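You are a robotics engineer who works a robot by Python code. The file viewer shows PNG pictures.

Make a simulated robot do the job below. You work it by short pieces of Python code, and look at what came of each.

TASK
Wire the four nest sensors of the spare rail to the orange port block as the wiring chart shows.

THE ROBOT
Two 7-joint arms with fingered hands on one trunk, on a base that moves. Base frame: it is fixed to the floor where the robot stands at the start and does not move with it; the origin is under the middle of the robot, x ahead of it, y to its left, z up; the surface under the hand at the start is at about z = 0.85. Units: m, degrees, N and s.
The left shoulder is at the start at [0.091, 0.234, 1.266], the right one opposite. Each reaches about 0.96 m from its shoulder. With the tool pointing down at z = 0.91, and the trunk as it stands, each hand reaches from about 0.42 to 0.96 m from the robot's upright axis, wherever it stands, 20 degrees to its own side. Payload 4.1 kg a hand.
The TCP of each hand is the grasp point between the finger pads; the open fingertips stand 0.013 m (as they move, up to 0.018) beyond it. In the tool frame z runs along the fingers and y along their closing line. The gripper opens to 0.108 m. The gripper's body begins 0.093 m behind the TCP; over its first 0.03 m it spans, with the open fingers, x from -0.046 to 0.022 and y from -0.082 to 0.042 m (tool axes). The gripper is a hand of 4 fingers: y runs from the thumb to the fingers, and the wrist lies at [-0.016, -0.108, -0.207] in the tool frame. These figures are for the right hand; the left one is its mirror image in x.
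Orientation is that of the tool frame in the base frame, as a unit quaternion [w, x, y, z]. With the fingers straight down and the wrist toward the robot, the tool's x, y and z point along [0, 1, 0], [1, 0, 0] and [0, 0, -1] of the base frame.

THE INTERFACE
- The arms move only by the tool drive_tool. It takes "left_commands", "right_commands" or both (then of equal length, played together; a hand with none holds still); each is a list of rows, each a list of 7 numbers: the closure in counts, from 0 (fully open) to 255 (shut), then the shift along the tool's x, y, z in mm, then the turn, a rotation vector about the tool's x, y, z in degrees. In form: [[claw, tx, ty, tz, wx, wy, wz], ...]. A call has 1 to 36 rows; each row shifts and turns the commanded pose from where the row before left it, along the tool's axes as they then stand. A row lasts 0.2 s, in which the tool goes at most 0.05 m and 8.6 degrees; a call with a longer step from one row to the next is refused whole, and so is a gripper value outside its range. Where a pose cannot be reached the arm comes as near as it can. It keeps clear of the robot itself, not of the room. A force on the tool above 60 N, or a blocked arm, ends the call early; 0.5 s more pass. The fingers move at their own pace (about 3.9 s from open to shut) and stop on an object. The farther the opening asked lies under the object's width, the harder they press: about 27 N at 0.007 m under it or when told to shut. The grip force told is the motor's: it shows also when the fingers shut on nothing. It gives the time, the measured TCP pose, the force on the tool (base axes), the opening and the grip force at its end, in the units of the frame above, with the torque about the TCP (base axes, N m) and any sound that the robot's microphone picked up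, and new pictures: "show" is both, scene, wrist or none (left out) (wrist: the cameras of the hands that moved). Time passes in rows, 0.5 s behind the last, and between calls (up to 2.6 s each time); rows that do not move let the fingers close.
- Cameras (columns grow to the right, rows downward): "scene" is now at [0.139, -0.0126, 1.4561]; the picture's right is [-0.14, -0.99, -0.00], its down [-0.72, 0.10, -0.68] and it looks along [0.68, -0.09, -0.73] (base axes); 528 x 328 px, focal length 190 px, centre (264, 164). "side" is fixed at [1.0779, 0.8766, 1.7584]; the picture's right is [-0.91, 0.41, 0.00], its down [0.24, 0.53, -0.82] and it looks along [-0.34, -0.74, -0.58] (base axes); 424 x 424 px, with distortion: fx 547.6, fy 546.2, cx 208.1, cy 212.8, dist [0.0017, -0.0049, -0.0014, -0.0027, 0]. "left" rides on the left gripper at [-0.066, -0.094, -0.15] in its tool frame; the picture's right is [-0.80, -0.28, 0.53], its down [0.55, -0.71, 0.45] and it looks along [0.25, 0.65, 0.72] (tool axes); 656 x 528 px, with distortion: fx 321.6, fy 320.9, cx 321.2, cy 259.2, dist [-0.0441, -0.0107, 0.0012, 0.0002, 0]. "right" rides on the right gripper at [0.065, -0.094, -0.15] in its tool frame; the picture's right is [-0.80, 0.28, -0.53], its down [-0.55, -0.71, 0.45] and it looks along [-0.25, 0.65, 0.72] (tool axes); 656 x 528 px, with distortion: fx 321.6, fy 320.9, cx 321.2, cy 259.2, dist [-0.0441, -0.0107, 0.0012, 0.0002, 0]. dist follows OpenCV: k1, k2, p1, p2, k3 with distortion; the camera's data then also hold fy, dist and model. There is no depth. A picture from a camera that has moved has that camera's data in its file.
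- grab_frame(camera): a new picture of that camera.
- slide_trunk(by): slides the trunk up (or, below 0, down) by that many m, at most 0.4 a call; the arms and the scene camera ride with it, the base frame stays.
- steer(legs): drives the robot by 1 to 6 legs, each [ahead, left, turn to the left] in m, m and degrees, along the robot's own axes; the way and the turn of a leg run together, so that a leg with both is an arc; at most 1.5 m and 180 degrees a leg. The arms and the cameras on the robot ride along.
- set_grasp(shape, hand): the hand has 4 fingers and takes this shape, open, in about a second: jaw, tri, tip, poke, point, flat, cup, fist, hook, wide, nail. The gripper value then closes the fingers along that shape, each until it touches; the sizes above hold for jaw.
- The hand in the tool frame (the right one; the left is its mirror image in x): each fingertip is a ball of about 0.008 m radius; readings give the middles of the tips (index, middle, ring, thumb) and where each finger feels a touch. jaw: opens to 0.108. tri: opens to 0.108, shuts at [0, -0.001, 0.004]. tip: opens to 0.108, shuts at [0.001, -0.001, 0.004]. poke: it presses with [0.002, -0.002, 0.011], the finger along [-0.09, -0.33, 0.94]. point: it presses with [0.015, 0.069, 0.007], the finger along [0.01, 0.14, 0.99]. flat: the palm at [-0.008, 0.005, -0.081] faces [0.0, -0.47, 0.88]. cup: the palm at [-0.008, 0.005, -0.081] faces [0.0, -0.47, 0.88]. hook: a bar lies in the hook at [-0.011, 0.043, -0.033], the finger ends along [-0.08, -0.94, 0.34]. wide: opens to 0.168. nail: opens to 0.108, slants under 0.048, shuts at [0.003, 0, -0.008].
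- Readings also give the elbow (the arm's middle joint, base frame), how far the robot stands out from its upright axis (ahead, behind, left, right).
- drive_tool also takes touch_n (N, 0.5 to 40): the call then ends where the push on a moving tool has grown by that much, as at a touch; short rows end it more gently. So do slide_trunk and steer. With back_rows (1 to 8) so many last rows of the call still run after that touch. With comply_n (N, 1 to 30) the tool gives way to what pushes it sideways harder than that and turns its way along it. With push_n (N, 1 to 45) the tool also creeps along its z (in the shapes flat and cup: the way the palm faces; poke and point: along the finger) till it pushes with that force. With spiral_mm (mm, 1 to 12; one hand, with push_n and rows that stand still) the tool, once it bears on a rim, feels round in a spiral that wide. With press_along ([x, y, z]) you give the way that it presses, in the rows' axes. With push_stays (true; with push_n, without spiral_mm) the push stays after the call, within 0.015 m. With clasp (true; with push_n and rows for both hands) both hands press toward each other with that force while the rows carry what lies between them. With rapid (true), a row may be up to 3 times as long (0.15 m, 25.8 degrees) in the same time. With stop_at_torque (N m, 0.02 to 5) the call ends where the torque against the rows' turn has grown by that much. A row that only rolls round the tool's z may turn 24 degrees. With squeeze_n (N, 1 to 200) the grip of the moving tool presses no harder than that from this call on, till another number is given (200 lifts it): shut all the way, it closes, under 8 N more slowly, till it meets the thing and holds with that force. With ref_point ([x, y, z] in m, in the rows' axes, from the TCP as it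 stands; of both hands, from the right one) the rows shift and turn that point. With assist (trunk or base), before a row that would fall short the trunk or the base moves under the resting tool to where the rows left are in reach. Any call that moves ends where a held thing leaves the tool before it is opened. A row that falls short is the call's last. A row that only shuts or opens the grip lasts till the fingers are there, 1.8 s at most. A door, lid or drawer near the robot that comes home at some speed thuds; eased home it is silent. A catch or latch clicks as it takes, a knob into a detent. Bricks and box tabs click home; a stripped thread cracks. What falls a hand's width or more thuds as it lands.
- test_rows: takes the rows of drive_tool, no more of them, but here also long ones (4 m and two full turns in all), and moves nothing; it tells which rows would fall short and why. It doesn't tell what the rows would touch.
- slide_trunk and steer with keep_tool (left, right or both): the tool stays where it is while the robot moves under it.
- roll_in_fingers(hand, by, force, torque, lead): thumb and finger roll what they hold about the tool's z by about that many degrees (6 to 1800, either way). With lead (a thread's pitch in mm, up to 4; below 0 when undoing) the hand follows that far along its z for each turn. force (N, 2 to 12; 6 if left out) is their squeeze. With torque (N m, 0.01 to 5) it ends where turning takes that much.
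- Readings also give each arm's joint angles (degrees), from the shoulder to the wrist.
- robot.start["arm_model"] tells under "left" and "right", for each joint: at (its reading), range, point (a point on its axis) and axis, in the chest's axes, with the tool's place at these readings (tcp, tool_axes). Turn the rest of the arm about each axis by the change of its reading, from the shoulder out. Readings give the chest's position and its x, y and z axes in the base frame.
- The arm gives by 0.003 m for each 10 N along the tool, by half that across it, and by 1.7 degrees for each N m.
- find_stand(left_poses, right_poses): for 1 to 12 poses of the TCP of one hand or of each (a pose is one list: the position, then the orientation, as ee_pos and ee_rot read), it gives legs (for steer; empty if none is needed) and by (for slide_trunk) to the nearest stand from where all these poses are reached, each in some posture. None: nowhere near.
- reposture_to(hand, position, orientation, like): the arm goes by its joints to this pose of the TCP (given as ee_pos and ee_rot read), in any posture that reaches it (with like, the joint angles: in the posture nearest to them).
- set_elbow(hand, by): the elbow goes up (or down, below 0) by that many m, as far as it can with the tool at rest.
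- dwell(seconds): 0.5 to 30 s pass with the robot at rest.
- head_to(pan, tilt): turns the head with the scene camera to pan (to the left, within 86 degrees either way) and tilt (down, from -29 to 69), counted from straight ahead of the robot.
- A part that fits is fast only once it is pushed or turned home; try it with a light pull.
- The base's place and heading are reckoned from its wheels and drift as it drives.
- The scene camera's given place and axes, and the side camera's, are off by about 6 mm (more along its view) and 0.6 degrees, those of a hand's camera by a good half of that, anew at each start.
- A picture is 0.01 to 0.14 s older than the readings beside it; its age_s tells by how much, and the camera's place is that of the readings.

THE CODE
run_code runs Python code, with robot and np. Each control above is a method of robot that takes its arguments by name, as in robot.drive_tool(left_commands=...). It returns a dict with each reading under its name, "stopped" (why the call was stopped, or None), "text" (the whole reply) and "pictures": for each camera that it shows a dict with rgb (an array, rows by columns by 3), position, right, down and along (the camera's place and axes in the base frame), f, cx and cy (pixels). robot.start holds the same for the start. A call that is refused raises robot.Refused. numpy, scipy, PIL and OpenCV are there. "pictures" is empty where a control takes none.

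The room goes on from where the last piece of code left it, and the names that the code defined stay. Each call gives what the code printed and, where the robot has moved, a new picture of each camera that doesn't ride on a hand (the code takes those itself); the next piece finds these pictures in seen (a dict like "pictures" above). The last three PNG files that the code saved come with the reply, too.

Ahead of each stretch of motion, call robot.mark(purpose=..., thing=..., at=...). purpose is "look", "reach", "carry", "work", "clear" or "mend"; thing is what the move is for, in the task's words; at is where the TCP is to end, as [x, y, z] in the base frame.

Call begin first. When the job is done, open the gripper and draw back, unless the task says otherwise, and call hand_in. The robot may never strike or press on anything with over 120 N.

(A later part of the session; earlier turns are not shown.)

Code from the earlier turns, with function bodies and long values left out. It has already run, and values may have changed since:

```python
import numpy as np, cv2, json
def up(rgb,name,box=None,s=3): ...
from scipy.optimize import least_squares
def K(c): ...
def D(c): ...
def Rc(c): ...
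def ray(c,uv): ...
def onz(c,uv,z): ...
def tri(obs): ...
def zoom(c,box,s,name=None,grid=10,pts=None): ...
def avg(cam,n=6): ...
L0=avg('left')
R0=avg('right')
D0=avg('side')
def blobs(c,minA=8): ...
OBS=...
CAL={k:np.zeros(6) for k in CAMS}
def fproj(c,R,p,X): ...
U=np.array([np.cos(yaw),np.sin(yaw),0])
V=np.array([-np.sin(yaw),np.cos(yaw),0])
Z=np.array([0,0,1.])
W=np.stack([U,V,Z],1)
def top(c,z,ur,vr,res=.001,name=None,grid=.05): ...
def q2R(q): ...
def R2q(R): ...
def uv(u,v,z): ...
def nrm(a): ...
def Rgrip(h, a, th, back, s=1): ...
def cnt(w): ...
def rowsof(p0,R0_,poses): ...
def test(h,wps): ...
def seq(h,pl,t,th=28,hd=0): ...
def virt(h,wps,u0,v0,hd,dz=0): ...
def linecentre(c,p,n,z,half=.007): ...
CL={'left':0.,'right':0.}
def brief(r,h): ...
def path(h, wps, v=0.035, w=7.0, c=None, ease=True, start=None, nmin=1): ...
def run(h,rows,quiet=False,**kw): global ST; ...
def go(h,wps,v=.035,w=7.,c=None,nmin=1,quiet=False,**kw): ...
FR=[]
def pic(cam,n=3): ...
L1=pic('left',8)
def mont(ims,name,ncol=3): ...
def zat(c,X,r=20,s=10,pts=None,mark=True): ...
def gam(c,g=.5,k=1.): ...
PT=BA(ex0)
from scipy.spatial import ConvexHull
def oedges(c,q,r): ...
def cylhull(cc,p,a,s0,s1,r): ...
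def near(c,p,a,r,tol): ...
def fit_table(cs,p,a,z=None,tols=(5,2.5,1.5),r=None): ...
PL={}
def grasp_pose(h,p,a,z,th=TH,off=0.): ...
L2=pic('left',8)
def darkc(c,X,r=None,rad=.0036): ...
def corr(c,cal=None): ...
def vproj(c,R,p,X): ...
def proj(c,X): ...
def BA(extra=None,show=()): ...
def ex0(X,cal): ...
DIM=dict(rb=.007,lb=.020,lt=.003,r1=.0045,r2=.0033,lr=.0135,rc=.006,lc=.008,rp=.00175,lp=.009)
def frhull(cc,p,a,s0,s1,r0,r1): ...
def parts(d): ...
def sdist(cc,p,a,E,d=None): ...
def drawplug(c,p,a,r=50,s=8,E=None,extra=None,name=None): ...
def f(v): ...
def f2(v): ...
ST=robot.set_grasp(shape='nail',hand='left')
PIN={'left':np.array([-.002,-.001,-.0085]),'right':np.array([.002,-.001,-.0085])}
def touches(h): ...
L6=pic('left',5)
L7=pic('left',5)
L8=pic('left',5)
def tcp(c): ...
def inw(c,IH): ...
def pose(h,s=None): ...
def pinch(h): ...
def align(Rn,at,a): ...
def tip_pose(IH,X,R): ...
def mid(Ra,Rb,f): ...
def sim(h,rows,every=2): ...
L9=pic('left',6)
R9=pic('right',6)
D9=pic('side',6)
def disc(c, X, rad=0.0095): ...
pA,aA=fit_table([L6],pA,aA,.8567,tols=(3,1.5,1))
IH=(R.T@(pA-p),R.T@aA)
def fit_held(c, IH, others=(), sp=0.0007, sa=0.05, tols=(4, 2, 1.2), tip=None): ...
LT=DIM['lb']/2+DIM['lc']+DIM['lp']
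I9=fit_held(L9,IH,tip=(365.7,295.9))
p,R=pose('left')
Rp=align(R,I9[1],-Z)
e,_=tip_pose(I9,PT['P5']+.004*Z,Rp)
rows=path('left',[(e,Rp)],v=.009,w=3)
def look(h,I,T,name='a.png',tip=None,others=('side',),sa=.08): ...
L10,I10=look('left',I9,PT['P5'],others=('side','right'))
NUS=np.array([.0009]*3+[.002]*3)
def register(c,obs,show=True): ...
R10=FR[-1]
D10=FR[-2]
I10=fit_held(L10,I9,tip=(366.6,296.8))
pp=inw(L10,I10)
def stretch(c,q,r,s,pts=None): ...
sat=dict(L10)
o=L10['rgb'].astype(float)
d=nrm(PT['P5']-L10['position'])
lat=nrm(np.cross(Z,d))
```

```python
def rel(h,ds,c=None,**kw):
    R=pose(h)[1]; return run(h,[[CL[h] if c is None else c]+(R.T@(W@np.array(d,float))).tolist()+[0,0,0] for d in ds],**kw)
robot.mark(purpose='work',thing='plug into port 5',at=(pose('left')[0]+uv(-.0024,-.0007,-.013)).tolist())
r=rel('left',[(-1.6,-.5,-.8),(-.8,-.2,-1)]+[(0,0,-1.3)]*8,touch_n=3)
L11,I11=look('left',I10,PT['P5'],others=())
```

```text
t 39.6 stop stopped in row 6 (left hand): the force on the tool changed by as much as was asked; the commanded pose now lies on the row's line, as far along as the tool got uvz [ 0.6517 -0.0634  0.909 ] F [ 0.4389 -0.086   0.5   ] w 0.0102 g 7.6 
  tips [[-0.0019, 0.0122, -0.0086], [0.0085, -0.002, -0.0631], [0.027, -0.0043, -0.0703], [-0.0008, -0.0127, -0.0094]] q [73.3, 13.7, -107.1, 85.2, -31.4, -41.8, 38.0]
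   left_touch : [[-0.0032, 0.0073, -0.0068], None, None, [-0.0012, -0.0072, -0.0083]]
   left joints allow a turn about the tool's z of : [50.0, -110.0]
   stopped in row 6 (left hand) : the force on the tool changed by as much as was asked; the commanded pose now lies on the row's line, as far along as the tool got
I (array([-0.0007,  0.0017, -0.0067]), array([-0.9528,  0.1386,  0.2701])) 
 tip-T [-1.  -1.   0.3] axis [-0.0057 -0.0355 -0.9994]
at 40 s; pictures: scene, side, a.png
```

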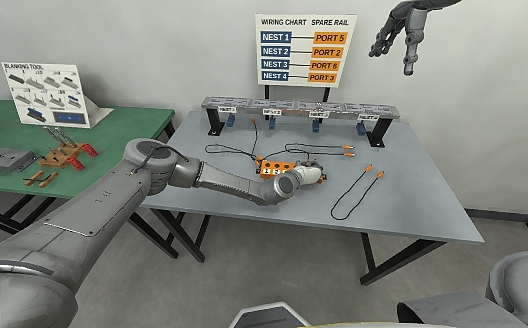

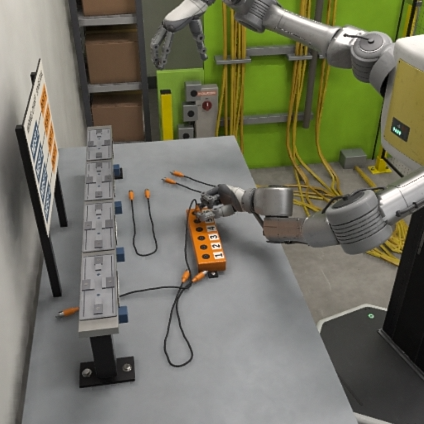

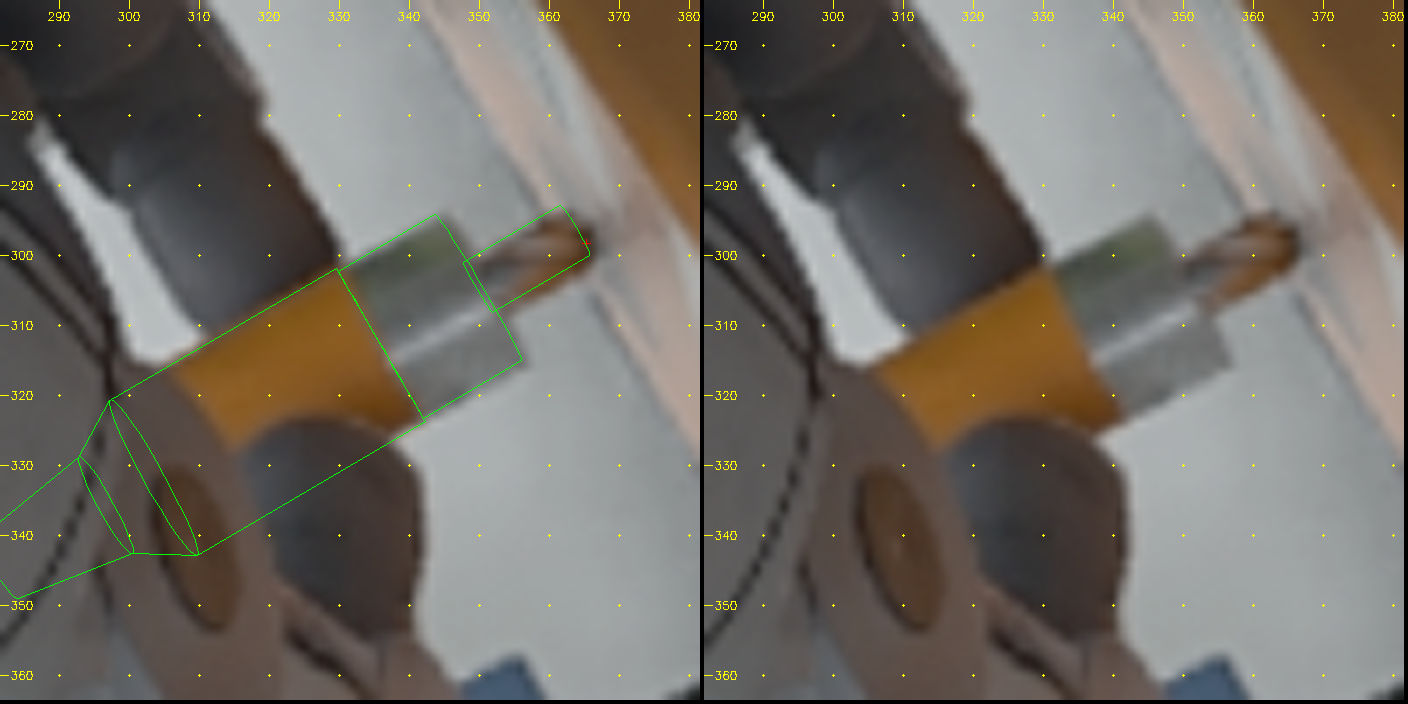

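```python
def regR(c): register(c,[(PT[n],disc(c,PT[n]),.2) for n in ('P1','P2','P3') if disc(c,PT[n]) is not None]+[(PT[n],darkc(c,PT[n],r=3),.3) for n in ('d2a','d2b','d3a','d3b')])
R11=pic('right',5); regR(R11); D11=pic('side',5); D11['nu']=D0['nu']
register(L11,[(PT[n],disc(L11,PT[n]),.6) for n in ('P3','P4','P6') if disc(L11,PT[n]) is not None]+[(PT[n],darkc(L11,PT[n]),.3) for n in ('N3',)])
I11=fit_held(L11,I10,tip=(365.4,297.5)); pp=inw(L11,I11); print(I11,(pp[0]+LT*pp[1]-PT['P5'])@W*1e3,pp[1]@W)
tp=pp[0]-(DIM['lb']/2+DIM['lr'])*pp[1]; print(proj(corr(R11),np.array([tp,tp+.001*U,tp+.001*V])))
mont([drawplug(gam(R11,.8),*pp,18,16,extra=[PT['P5'],tp]),zat(R11,pp[0],18,16,mark=False),drawplug(gam(D11,.8),*pp,18,16,extra=[PT['P5'],tp]),zat(D11,pp[0],18,16,mark=False)],'a.png',2)
zoom(gam(L11,.8),(280,160,480,440),4,'b.png',pts=proj(corr(L11),np.array([PT[n] for n in ('P3','P4','P5','P6')])));
```

```text
reg right [ 0.1  1.6 -1.4] [ 0.04 -0.11  0.02] [[-0.0, -0.0], [0.0, -0.1], [0.1, -0.0], [0.0, 0.3], [-0.3, 0.1], [-0.1, -0.1], [-0.0, 0.0]]
reg left [-0.8 -0.4  0.1] [-0.18 -0.08  0.15] [[-0.1, 0.1], [-0.5, -0.5], [3.5, -1.0], [-0.3, 0.6]]
(array([-0.0003,  0.0019, -0.0072]), array([-0.9506,  0.1107,  0.29  ])) [-0.8623 -0.4859  0.8005] [ 0.0137 -0.0072 -0.9999]
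[[105.5413 331.8126]
 [106.2181 331.3069]
 [105.0077 331.2772]]
at 40 s; pictures: a.png, b.png
```

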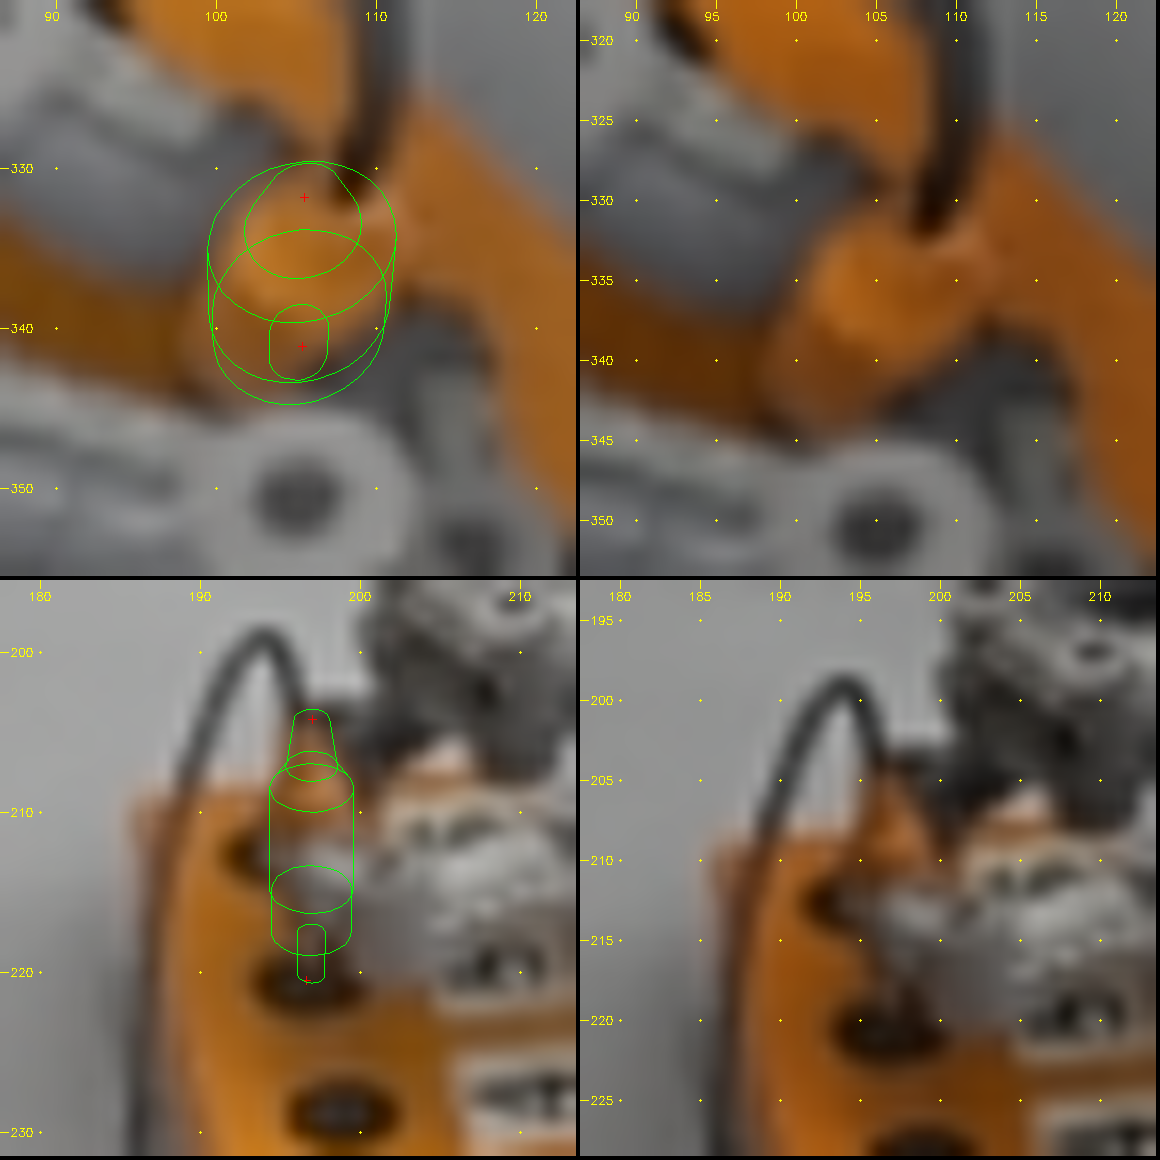

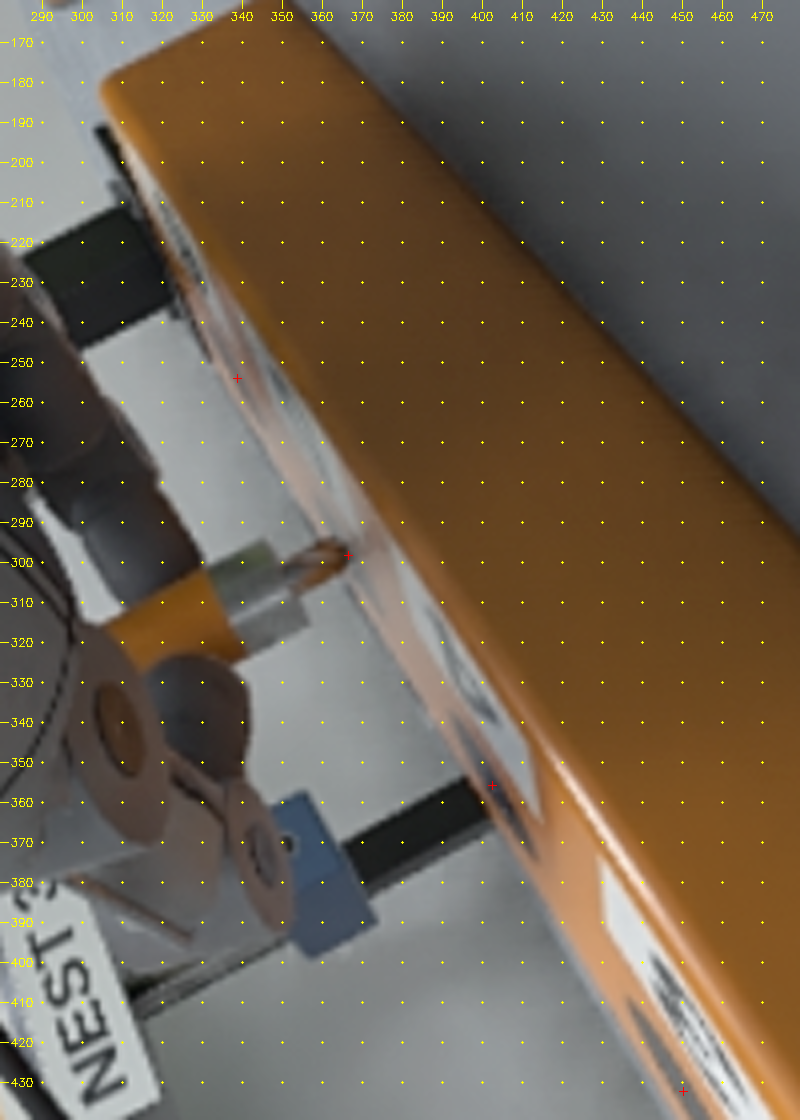

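```python
def sdist(cc,p,a,E,d=None):
    d=d or DIM; P_=parts(d); h=d['lb']/2
    q0,_=frhull(cc,p,a,-h,h+.008,d['rb'],d['rb']); q1,_=frhull(cc,p,a,*P_[1]); H=ConvexHull(np.concatenate([q0,q1])); _,H2=frhull(cc,p,a,*P_[2])
    s=np.minimum(*[(E@k.equations[:,:2].T+k.equations[:,2]).max(1) for k in (H,H2)])
    f=p+h*a; v=cc['position']-f; n=nrm(v-a*(a@v)); b=np.cross(a,n); t=np.linspace(-np.pi/2,np.pi/2,21)
    arc=proj(cc,f+d['rb']*(np.cos(t)[:,None]*n+np.sin(t)[:,None]*b)); o=proj(cc,np.array([f,f+.001*a]))
    ax=nrm(o[1]-o[0]); la=np.array([-ax[1],ax[0]]); l=arc@la; ix=np.argsort(l)
    s2=E@ax-np.interp(E@la,l[ix],(arc@ax)[ix])
    return np.maximum(s,s2)+.12
for c,tip in ((L7,None),(L8,None),(L9,(365.7,295.9)),(L10,(366.6,296.8)),(L11,(365.4,297.5))):
    I=fit_held(c,IH,tip=tip,sa=.3); pp=inw(c,I); print(I,np.degrees(np.arcsin(I[1][2])),(pp[0]+LT*pp[1]-PT['P5'])@W*1e3,pp[1]@W)
I11=I
drawplug(L11,*pp,45,12,E=near(L11,*pp,60,2),name='a.png');
```

```text
(array([-0.0017,  0.0024, -0.0066]), array([-0.9397,  0.051 ,  0.3383])) 19.773393134699067 [ 77.8254 331.4883  -3.3898] [ 0.6045 -0.7966  0.0024]
(array([-0.0018,  0.0026, -0.0066]), array([-0.9467,  0.0393,  0.3198])) 18.651904722089714 [ 78.4683 329.5741   1.2302] [ 0.5946 -0.8037  0.0223]
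(array([-0.0019,  0.0024, -0.0065]), array([-0.9554,  0.1026,  0.2769])) 16.075892653928488 [ 0.8812 -1.3948 37.0398] [-0.0617 -0.1207 -0.9908]
(array([-0.0019,  0.002 , -0.0062]), array([-0.9624,  0.0669,  0.2633])) 15.265387621863987 [2.041  0.9827 4.0775] [-0.0146  0.0359 -0.9992]
(array([-0.0005,  0.002 , -0.007 ]), array([-0.9709,  0.0685,  0.2293])) 13.256710202361958 [-2.4519  0.578   0.5843] [-0.0505  0.0345 -0.9981]
at 40 s; pictures: a.png
```

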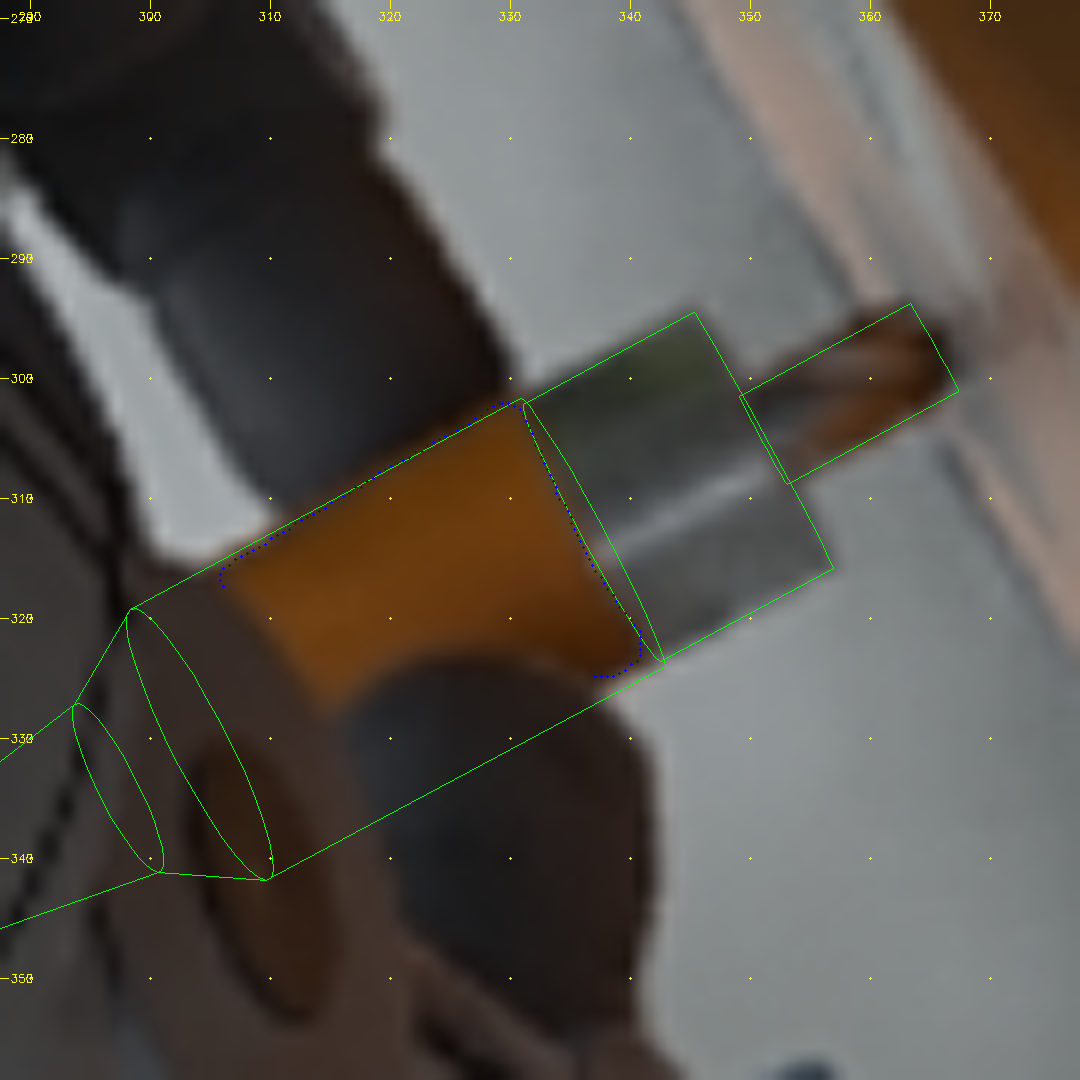

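```python
r=rel('left',[(.3,-.1,1.2),(1.5,-.5,.3),(.6,-.2,-.3)]+[(0,0,-1.1)]*9,touch_n=4)
L12,I12=look('left',I11,PT['P5'],others=(),sa=.3)
```

```text
t 42.2 stop stopped in row 10 (left hand): the force on the tool changed by as much as was asked; the commanded pose now lies on the row's line, as far along as the tool got uvz [ 0.6527 -0.0661  0.9069] F [ 0.3633 -0.937   0.6   ] w 0.0083 g 11.5 
  tips [[-0.0034, 0.0118, -0.0074], [0.0085, -0.002, -0.0631], [0.027, -0.0043, -0.0703], [-0.0017, -0.0114, -0.0096]] q [72.8, 13.3, -106.7, 84.2, -31.8, -41.3, 37.9]
   left_touch : [[-0.0041, 0.007, -0.0068], None, None, [-0.0013, -0.006, -0.0077]]
   left joints allow a turn about the tool's z of : [50.0, -110.0]
   stopped in row 10 (left hand) : the force on the tool changed by as much as was asked; the commanded pose now lies on the row's line, as far along as the tool got
I (array([-0.0014,  0.0019, -0.0065]), array([-0.9635,  0.0434,  0.264 ])) 
 tip-T [ 1.1 -0.8 -2.1] axis [-0.0142  0.0592 -0.9981]
at 42 s; pictures: scene, side, a.png
```

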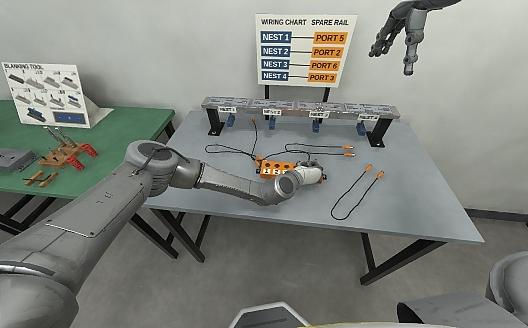

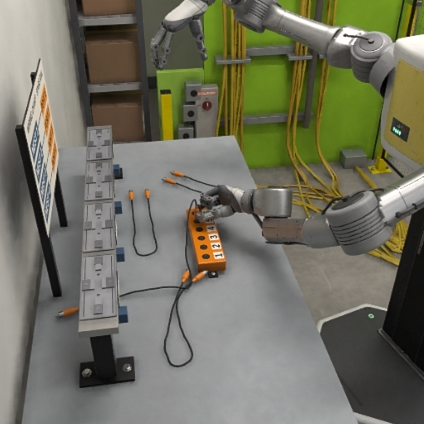

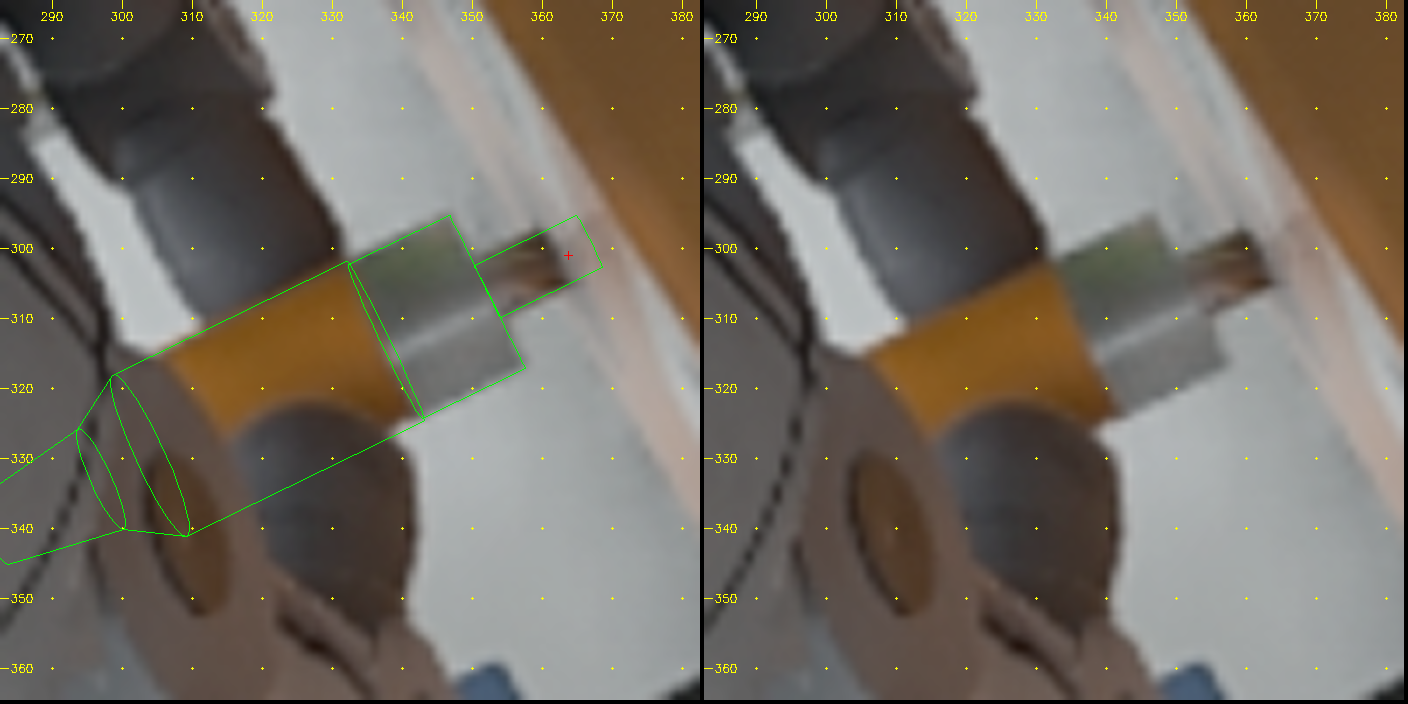

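```python
r=rel('left',[(-.2,.6,-.8),(-.1,.6,-1)]+[(0,0,-1.1)]*8,touch_n=14,squeeze_n=18)
L13,I13=look('left',I12,PT['P5'],others=(),sa=.3)
```

```text
t 44.7 stop None uvz [ 0.653  -0.0638  0.8992] F [-0.1556 -0.5619 12.1   ] w 0.0084 g 17.7 
  tips [[-0.003, 0.0125, -0.0079], [0.0085, -0.002, -0.0631], [0.0273, -0.0042, -0.0711], [-0.0017, -0.0114, -0.0096]] q [71.5, 13.1, -106.5, 82.9, -33.4, -40.6, 38.5]
   left_touch : [[-0.003, 0.0077, -0.0077], None, None, [-0.0016, -0.0058, -0.0087]]
   left joints allow a turn about the tool's z of : [50.0, -100.0]
   heard : snap
I (array([-0.0004,  0.0018, -0.0069]), array([-0.9625,  0.0883,  0.2564])) 
 tip-T [-0.3  0.1 -8.9] axis [-0.0205  0.0139 -0.9997]
at 45 s; pictures: scene, side, a.png
```

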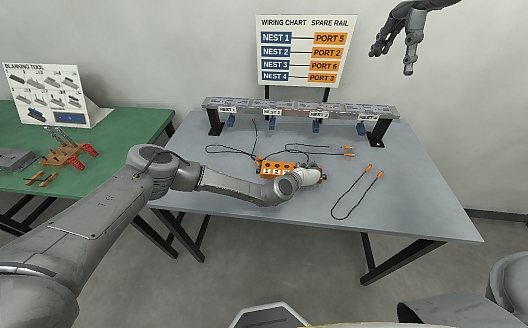

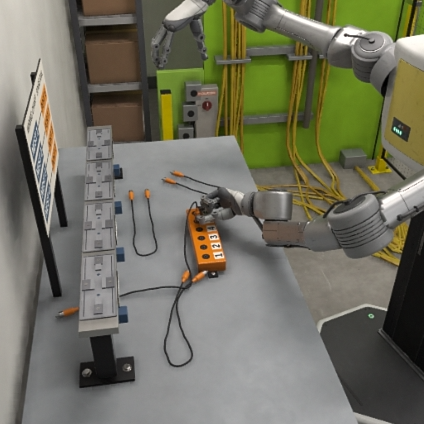

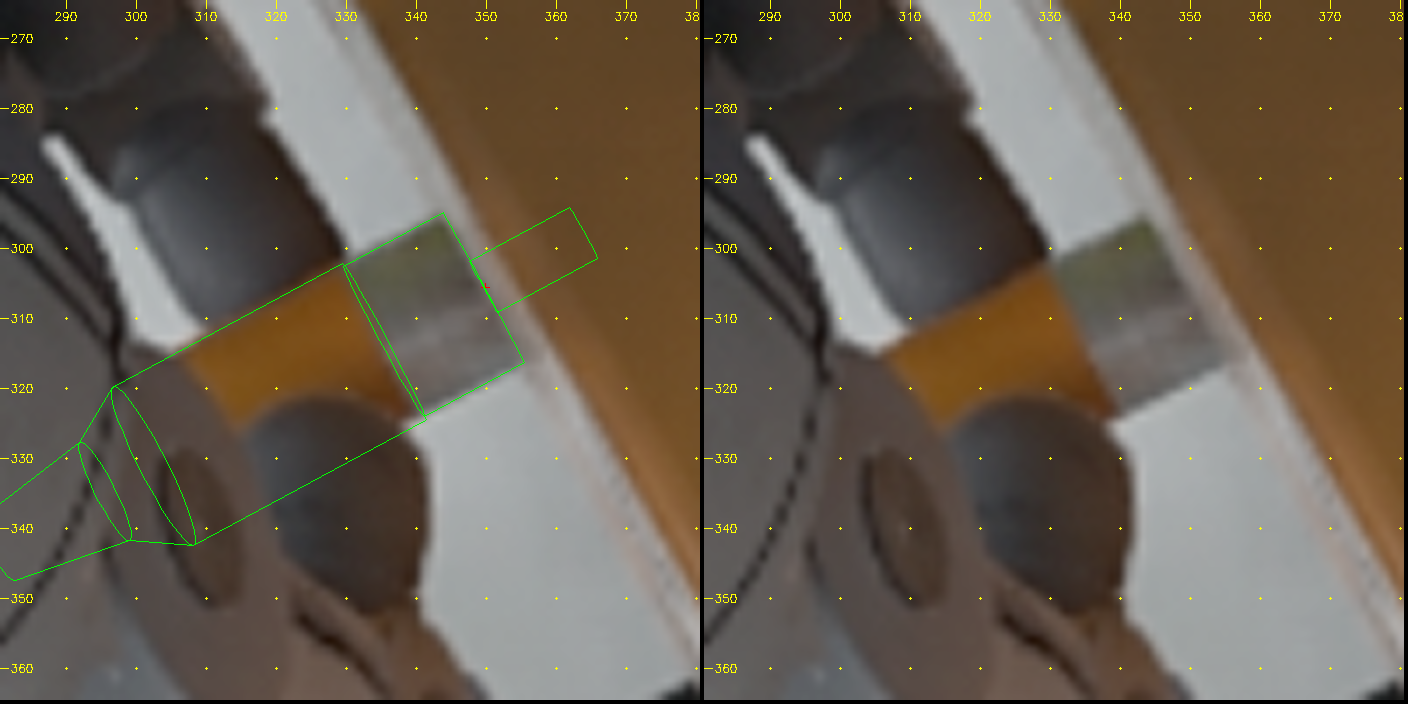

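```python
r=rel('left',[(0,0,1.6),(0,0,1.3),(0,0,1.0),(0,0,0),(0,0,0)])
L14,I14=look('left',I13,PT['P5'],others=(),sa=.3)
R14=pic('right',5); regR(R14); D14=pic('side',5); D14['nu']=D0['nu']; S14=pic('scene',5)
mont([top(c,.854,(.58,1.06),(-.1,.46),.0008) for c in (R14,D14,S14)],'b.png',2)
```

```text
t 46.2 stop None uvz [ 0.6529 -0.0632  0.899 ] F [-0.7072 -0.8185  3.1   ] w 0.0084 g 17.7 
  tips [[-0.003, 0.0125, -0.0079], [0.0085, -0.002, -0.0631], [0.0273, -0.0042, -0.0711], [-0.0017, -0.0114, -0.0096]] q [71.7, 13.2, -106.5, 83.4, -33.0, -40.8, 38.1]
   left_mean force : [-0.26, -0.85, 2.63]
   left_touch : [[-0.0031, 0.0085, -0.0081], None, None, [-0.0011, -0.0065, -0.0088]]
   right_mean force : [0.11, -0.09, 0.16]
   left joints allow a turn about the tool's z of : [50.0, -110.0]
I (array([-0.0004,  0.0019, -0.0069]), array([-0.927 ,  0.1469,  0.345 ])) 
 tip-T [ 2.8 -3.  -8.4] axis [ 0.0759 -0.0449 -0.9961]
reg right [ 0.1  1.6 -1.5] [ 0.03 -0.12  0.03] [[-0.0, -0.0], [0.0, -0.1], [0.1, -0.0], [-0.0, 0.2], [-0.1, 0.2], [-0.1, -0.1], [-0.1, -0.1]]
at 46 s; pictures: scene, side, a.png, b.png
```

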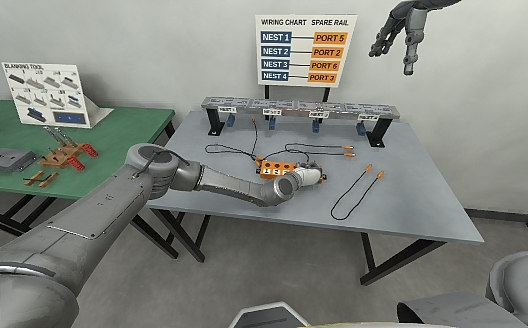

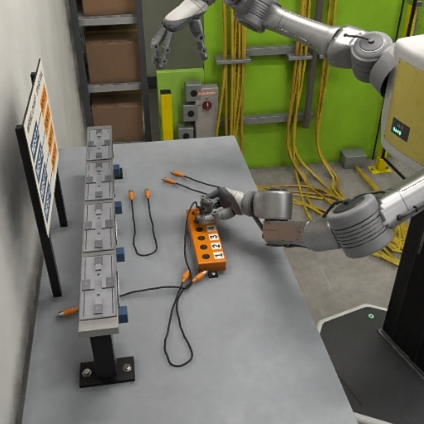

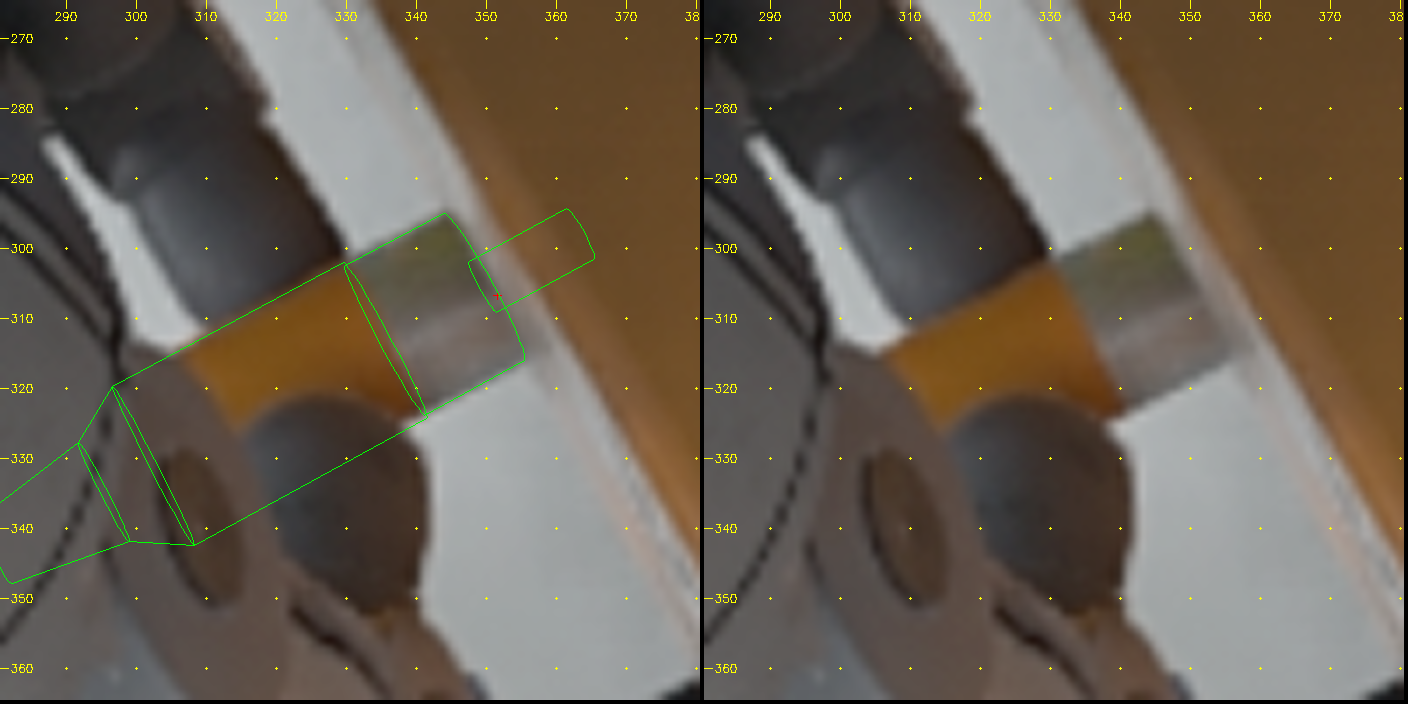

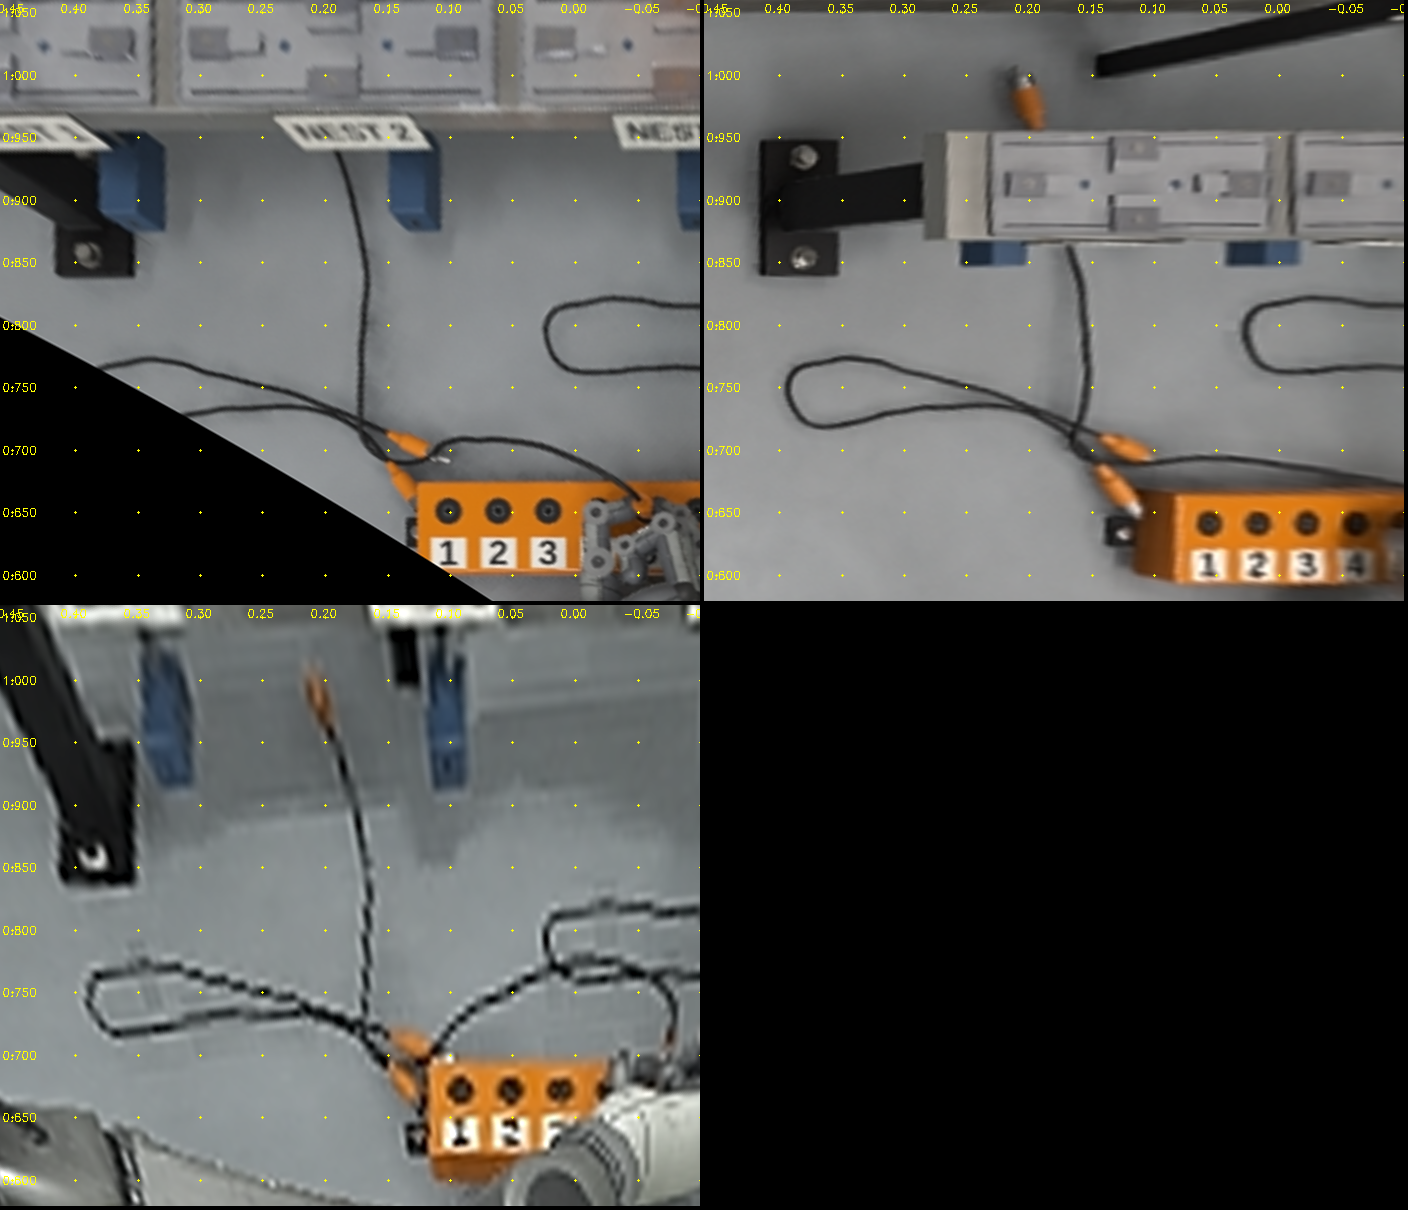

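```python
r=rel('left',[(0,0,1.3),(0,0,1.0),(0,0,0),(0,0,0)])
L15,I15=look('left',I13,PT['P5'],others=(),sa=.3)
PL['B2']=(uv(.673,.135,.8575),nrm(uv(-.8,-.6,0)));PL['B1']=(uv(.705,.128,.8575),nrm(uv(-.36,-.93,0)))
PL['A1']=(uv(.63,.28,.8575),nrm(uv(.9,-.3,0)))
def seq(h,pl,t,th=26,th2=18,hd=0):
    g,Rg=grasp_pose(h,*PL[pl],.859,th=th)
    if t[0]=='N': Rt=Rgrip(h,U,th2,Z); e=PT[t]-.012*U-Rt@PIN[h]; pre=e-.05*U
    else: Rt=Rgrip(h,-Z,th2,-uv(np.cos(np.radians(hd)),np.sin(np.radians(hd)),0)); e=PT[t]+.015*Z-Rt@PIN[h]; pre=e+.07*Z
    return [(g+.08*Z,Rg),(g,Rg),(pre,Rt),(e,Rt),(pre,Rt)]
for u0,v0,hd,dz in [(.12,-.08,-15.5,0),(.14,-.10,-15.5,0),(.12,-.08,-25,0),(.10,-.06,-30,0),(.12,-.08,-20,-.08)]:
    print(u0,v0,hd,dz)
    for h,a,b in [('left',('B2','P2'),('B1','N2')),('left',('A1','N1'),None),('left',('C2','N3'),('C1','P6',26,20,30)),('right',('E1','N4'),('E2','P3',26,20,12))]:
        print('  ',h,a,b,virt(h,seq(h,*a)+(seq(h,*b) if b else []),u0,v0,hd,dz)[:150])
```

```text
t 47.5 stop None uvz [ 0.6528 -0.063   0.9006] F [ 0.2937 -1.0601 -5.4   ] w 0.0082 g 18.6 
  tips [[-0.003, 0.0125, -0.0079], [0.0085, -0.002, -0.0631], [0.0273, -0.0042, -0.0711], [-0.002, -0.0104, -0.009]] q [71.8, 13.3, -106.5, 83.6, -32.9, -41.0, 38.0]
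   left_mean force : [-0.92, -0.92, -5.14]
   left_touch : [[-0.0033, 0.0081, -0.0074], None, None, [-0.0013, -0.0059, -0.0088]]
   right_mean force : [-0.45, 0.1, -0.2]
   left joints allow a turn about the tool's z of : [50.0, -110.0]
I (array([-0.0015,  0.0021, -0.0065]), array([-0.9542,  0.1159,  0.2758])) 
 tip-T [ 1.1 -0.3 -9.5] axis [ 0.0009 -0.0134 -0.9999]
0.12 -0.08 -15.5 0
   left ('B2', 'P2') ('B1', 'N2') every row is in reach
   left ('A1', 'N1') None every row is in reach
   left ('C2', 'N3') ('C1', 'P6', 26, 20, 30) left hand would fall short: row 3, 5 (row 3: joint 6, 7 at its end (1 is at the shoulder); short by 0.01 m and 5.0 degrees; another posture of the arm
   right ('E1', 'N4') ('E2', 'P3', 26, 20, 12) right hand would fall short: row 7, 8, 9, 10 (row 7: the arm would meet the other arm; short by 0.017 m and 0.0 degrees; the last pose is in reach wit
0.14 -0.1 -15.5 0
   left ('B2', 'P2') ('B1', 'N2') every row is in reach
   left ('A1', 'N1') None every row is in reach
   left ('C2', 'N3') ('C1', 'P6', 26, 20, 30) left hand would fall short: row 3, 5, 6 (row 3: joint 6, 7 at its end (1 is at the shoulder); short by 0.019 m and 10.0 degrees; another posture of th
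   right ('E1', 'N4') ('E2', 'P3', 26, 20, 12) right hand would fall short: row 2, 7, 8, 9, 10 (row 2: the arm would meet the other arm; short by 0.048 m and 0.0 degrees; the last pose is in reach 
0.12 -0.08 -25 0
   left ('B2', 'P2') ('B1', 'N2') every row is in reach
   left ('A1', 'N1') None every row is in reach
   left ('C2', 'N3') ('C1', 'P6', 26, 20, 30) left hand would fall short: row 3, 5, 6 (row 3: the arm would meet the robot's body; short by 0.024 m and 13.0 degrees; another posture of the arm rea
   right ('E1', 'N4') ('E2', 'P3', 26, 20, 12) right hand would fall short: row 8, 9, 10 (row 8: the arm would meet the other arm; short by 0.325 m and 122.0 degrees; the last pose is in reach with
0.1 -0.06 -30 0
   left ('B2', 'P2') ('B1', 'N2') every row is in reach
   left ('A1', 'N1') None every row is in reach
   left ('C2', 'N3') ('C1', 'P6', 26, 20, 30) left hand would fall short: row 3, 5, 6 (row 3: the arm would meet the robot's body; short by 0.015 m and 9.0 degrees; another posture of the arm reac
   right ('E1', 'N4') ('E2', 'P3', 26, 20, 12) right hand would fall short: row 8, 9, 10 (row 8: the arm would meet the other arm; short by 0.277 m and 104.0 degrees; the last pose is in reach with
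0.12 -0.08 -20 -0.08
   left ('B2', 'P2') ('B1', 'N2') left hand would fall short: row 8, 10 (row 8: joint 6, 7 at its end (1 is at the shoulder); short by 0.005 m and 6.0 degrees; another posture of the a
   left ('A1', 'N1') None every row is in reach
   left ('C2', 'N3') ('C1', 'P6', 26, 20, 30) left hand would fall short: row 3, 4, 5, 6 (row 3: joint 6, 7 at its end (1 is at the shoulder); short by 0.027 m and 15.0 degrees; another posture of
   right ('E1', 'N4') ('E2', 'P3', 26, 20, 12) right hand would fall short: row 8, 9, 10 (row 8: the arm would meet the other arm; short by 0.31 m and 116.0 degrees; the last pose is in reach with
at 48 s; pictures: scene, side, a.png
```

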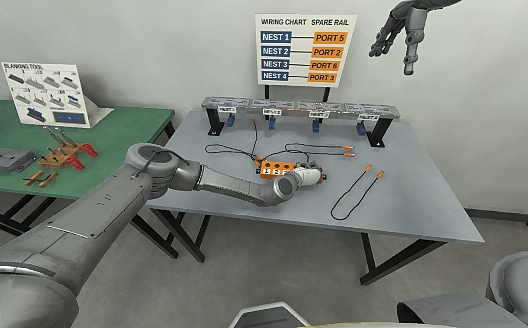

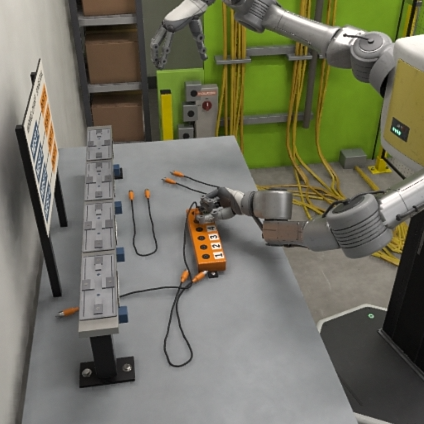

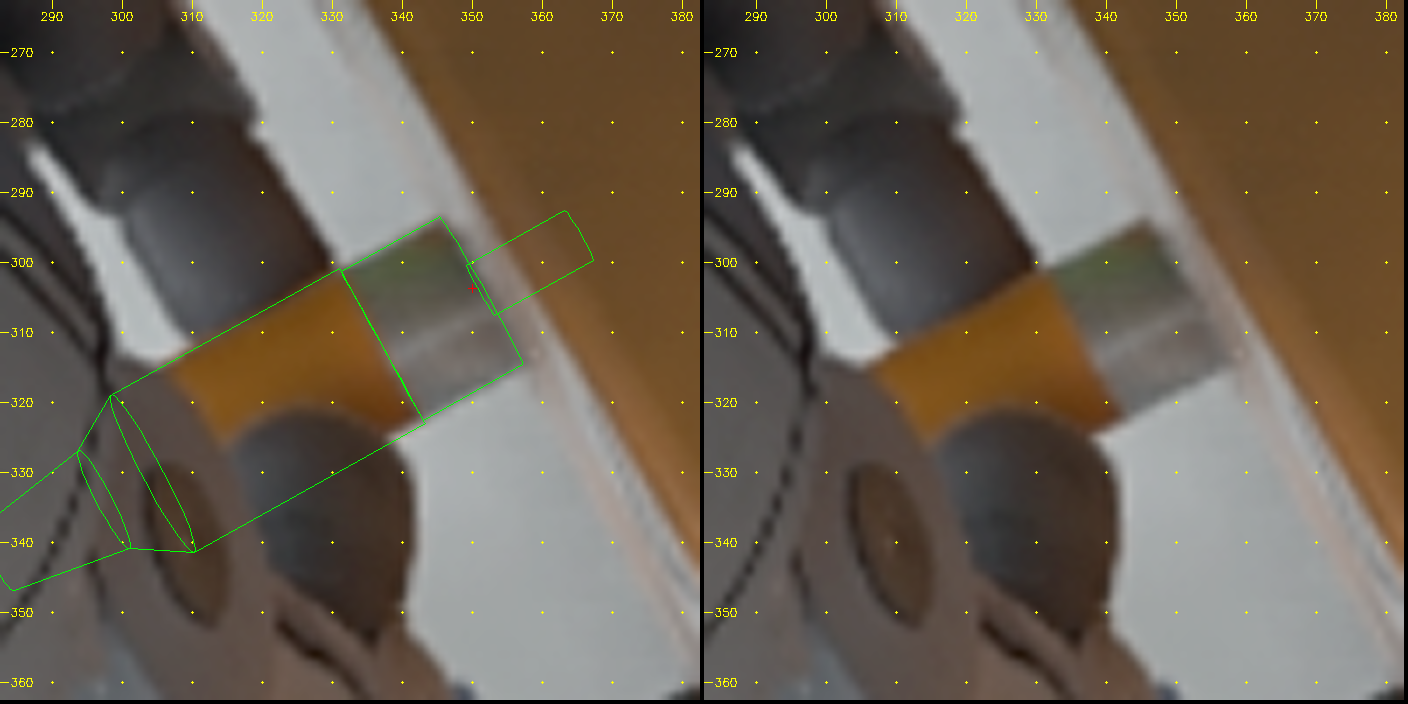

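```python
p,R=pose('left')
robot.mark(purpose='clear',thing='plug in port 5',at=(p+uv(-.04,0,.025)).tolist())
r=rel('left',[(0,0,-1.2)]+[(0,0,0)],c=cnt(.028),quiet=True)
print(ST['left_width'],ST['left_force'])
p,R=pose('left')
g,Rg=grasp_pose('left',*PL['B2'],.859,th=26)
rows=path('left',[(p+uv(-.035,0,.018),R,.015),(uv(.61,.02,.98),mid(R,Rg,.5)),(g+.09*Z,Rg)],c=cnt(.026))
sim('left',rows,3)
robot.mark(purpose='reach',thing='plug of the second cable',at=g.tolist())
r=run('left',rows)
L16=pic('left',6); zoom(L16,(0,0,656,528),2,'a.png',grid=50); zoom(gam(L16,.7),(220,200,440,420),5,'b.png',grid=20);
```

```text
0.0155 [0.5, 0.0, -0.4]
0 tcp [ 0.649 -0.061  0.905] cam [0.485 0.032 0.894] wrist [0.454 0.038 0.989]
3 tcp [ 0.619 -0.052  0.927] cam [0.452 0.035 0.927] wrist [0.43  0.044 1.025]
6 tcp [ 0.615 -0.02   0.95 ] cam [0.447 0.051 0.995] wrist [0.455 0.072 1.093]
9 tcp [0.611 0.011 0.974] cam [0.457 0.074 1.063] wrist [0.493 0.108 1.151]
12 tcp [0.628 0.052 0.969] cam [0.503 0.113 1.096] wrist [0.559 0.162 1.163]
15 tcp [0.652 0.096 0.953] cam [0.566 0.163 1.107] wrist [0.633 0.226 1.147]
18 tcp [0.672 0.133 0.94 ] cam [0.623 0.211 1.105] wrist [0.691 0.283 1.12 ]
every row is in reach
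t 53.3 stop None uvz [0.6686 0.1298 0.9372] F [-0.0163 -0.3158 -0.4   ] w 0.0266 g 0.0 
  tips [[-0.0021, 0.02, -0.0064], [0.0083, -0.0037, -0.0517], [0.0267, -0.0085, -0.0592], [0.0001, -0.0214, -0.0083]] q [99.3, 18.8, -146.4, 59.8, 37.4, 50.0, 97.8]
   left joints allow a turn about the tool's z of : [20.0, -40.0]
at 53 s; pictures: scene, side, a.png, b.png
```

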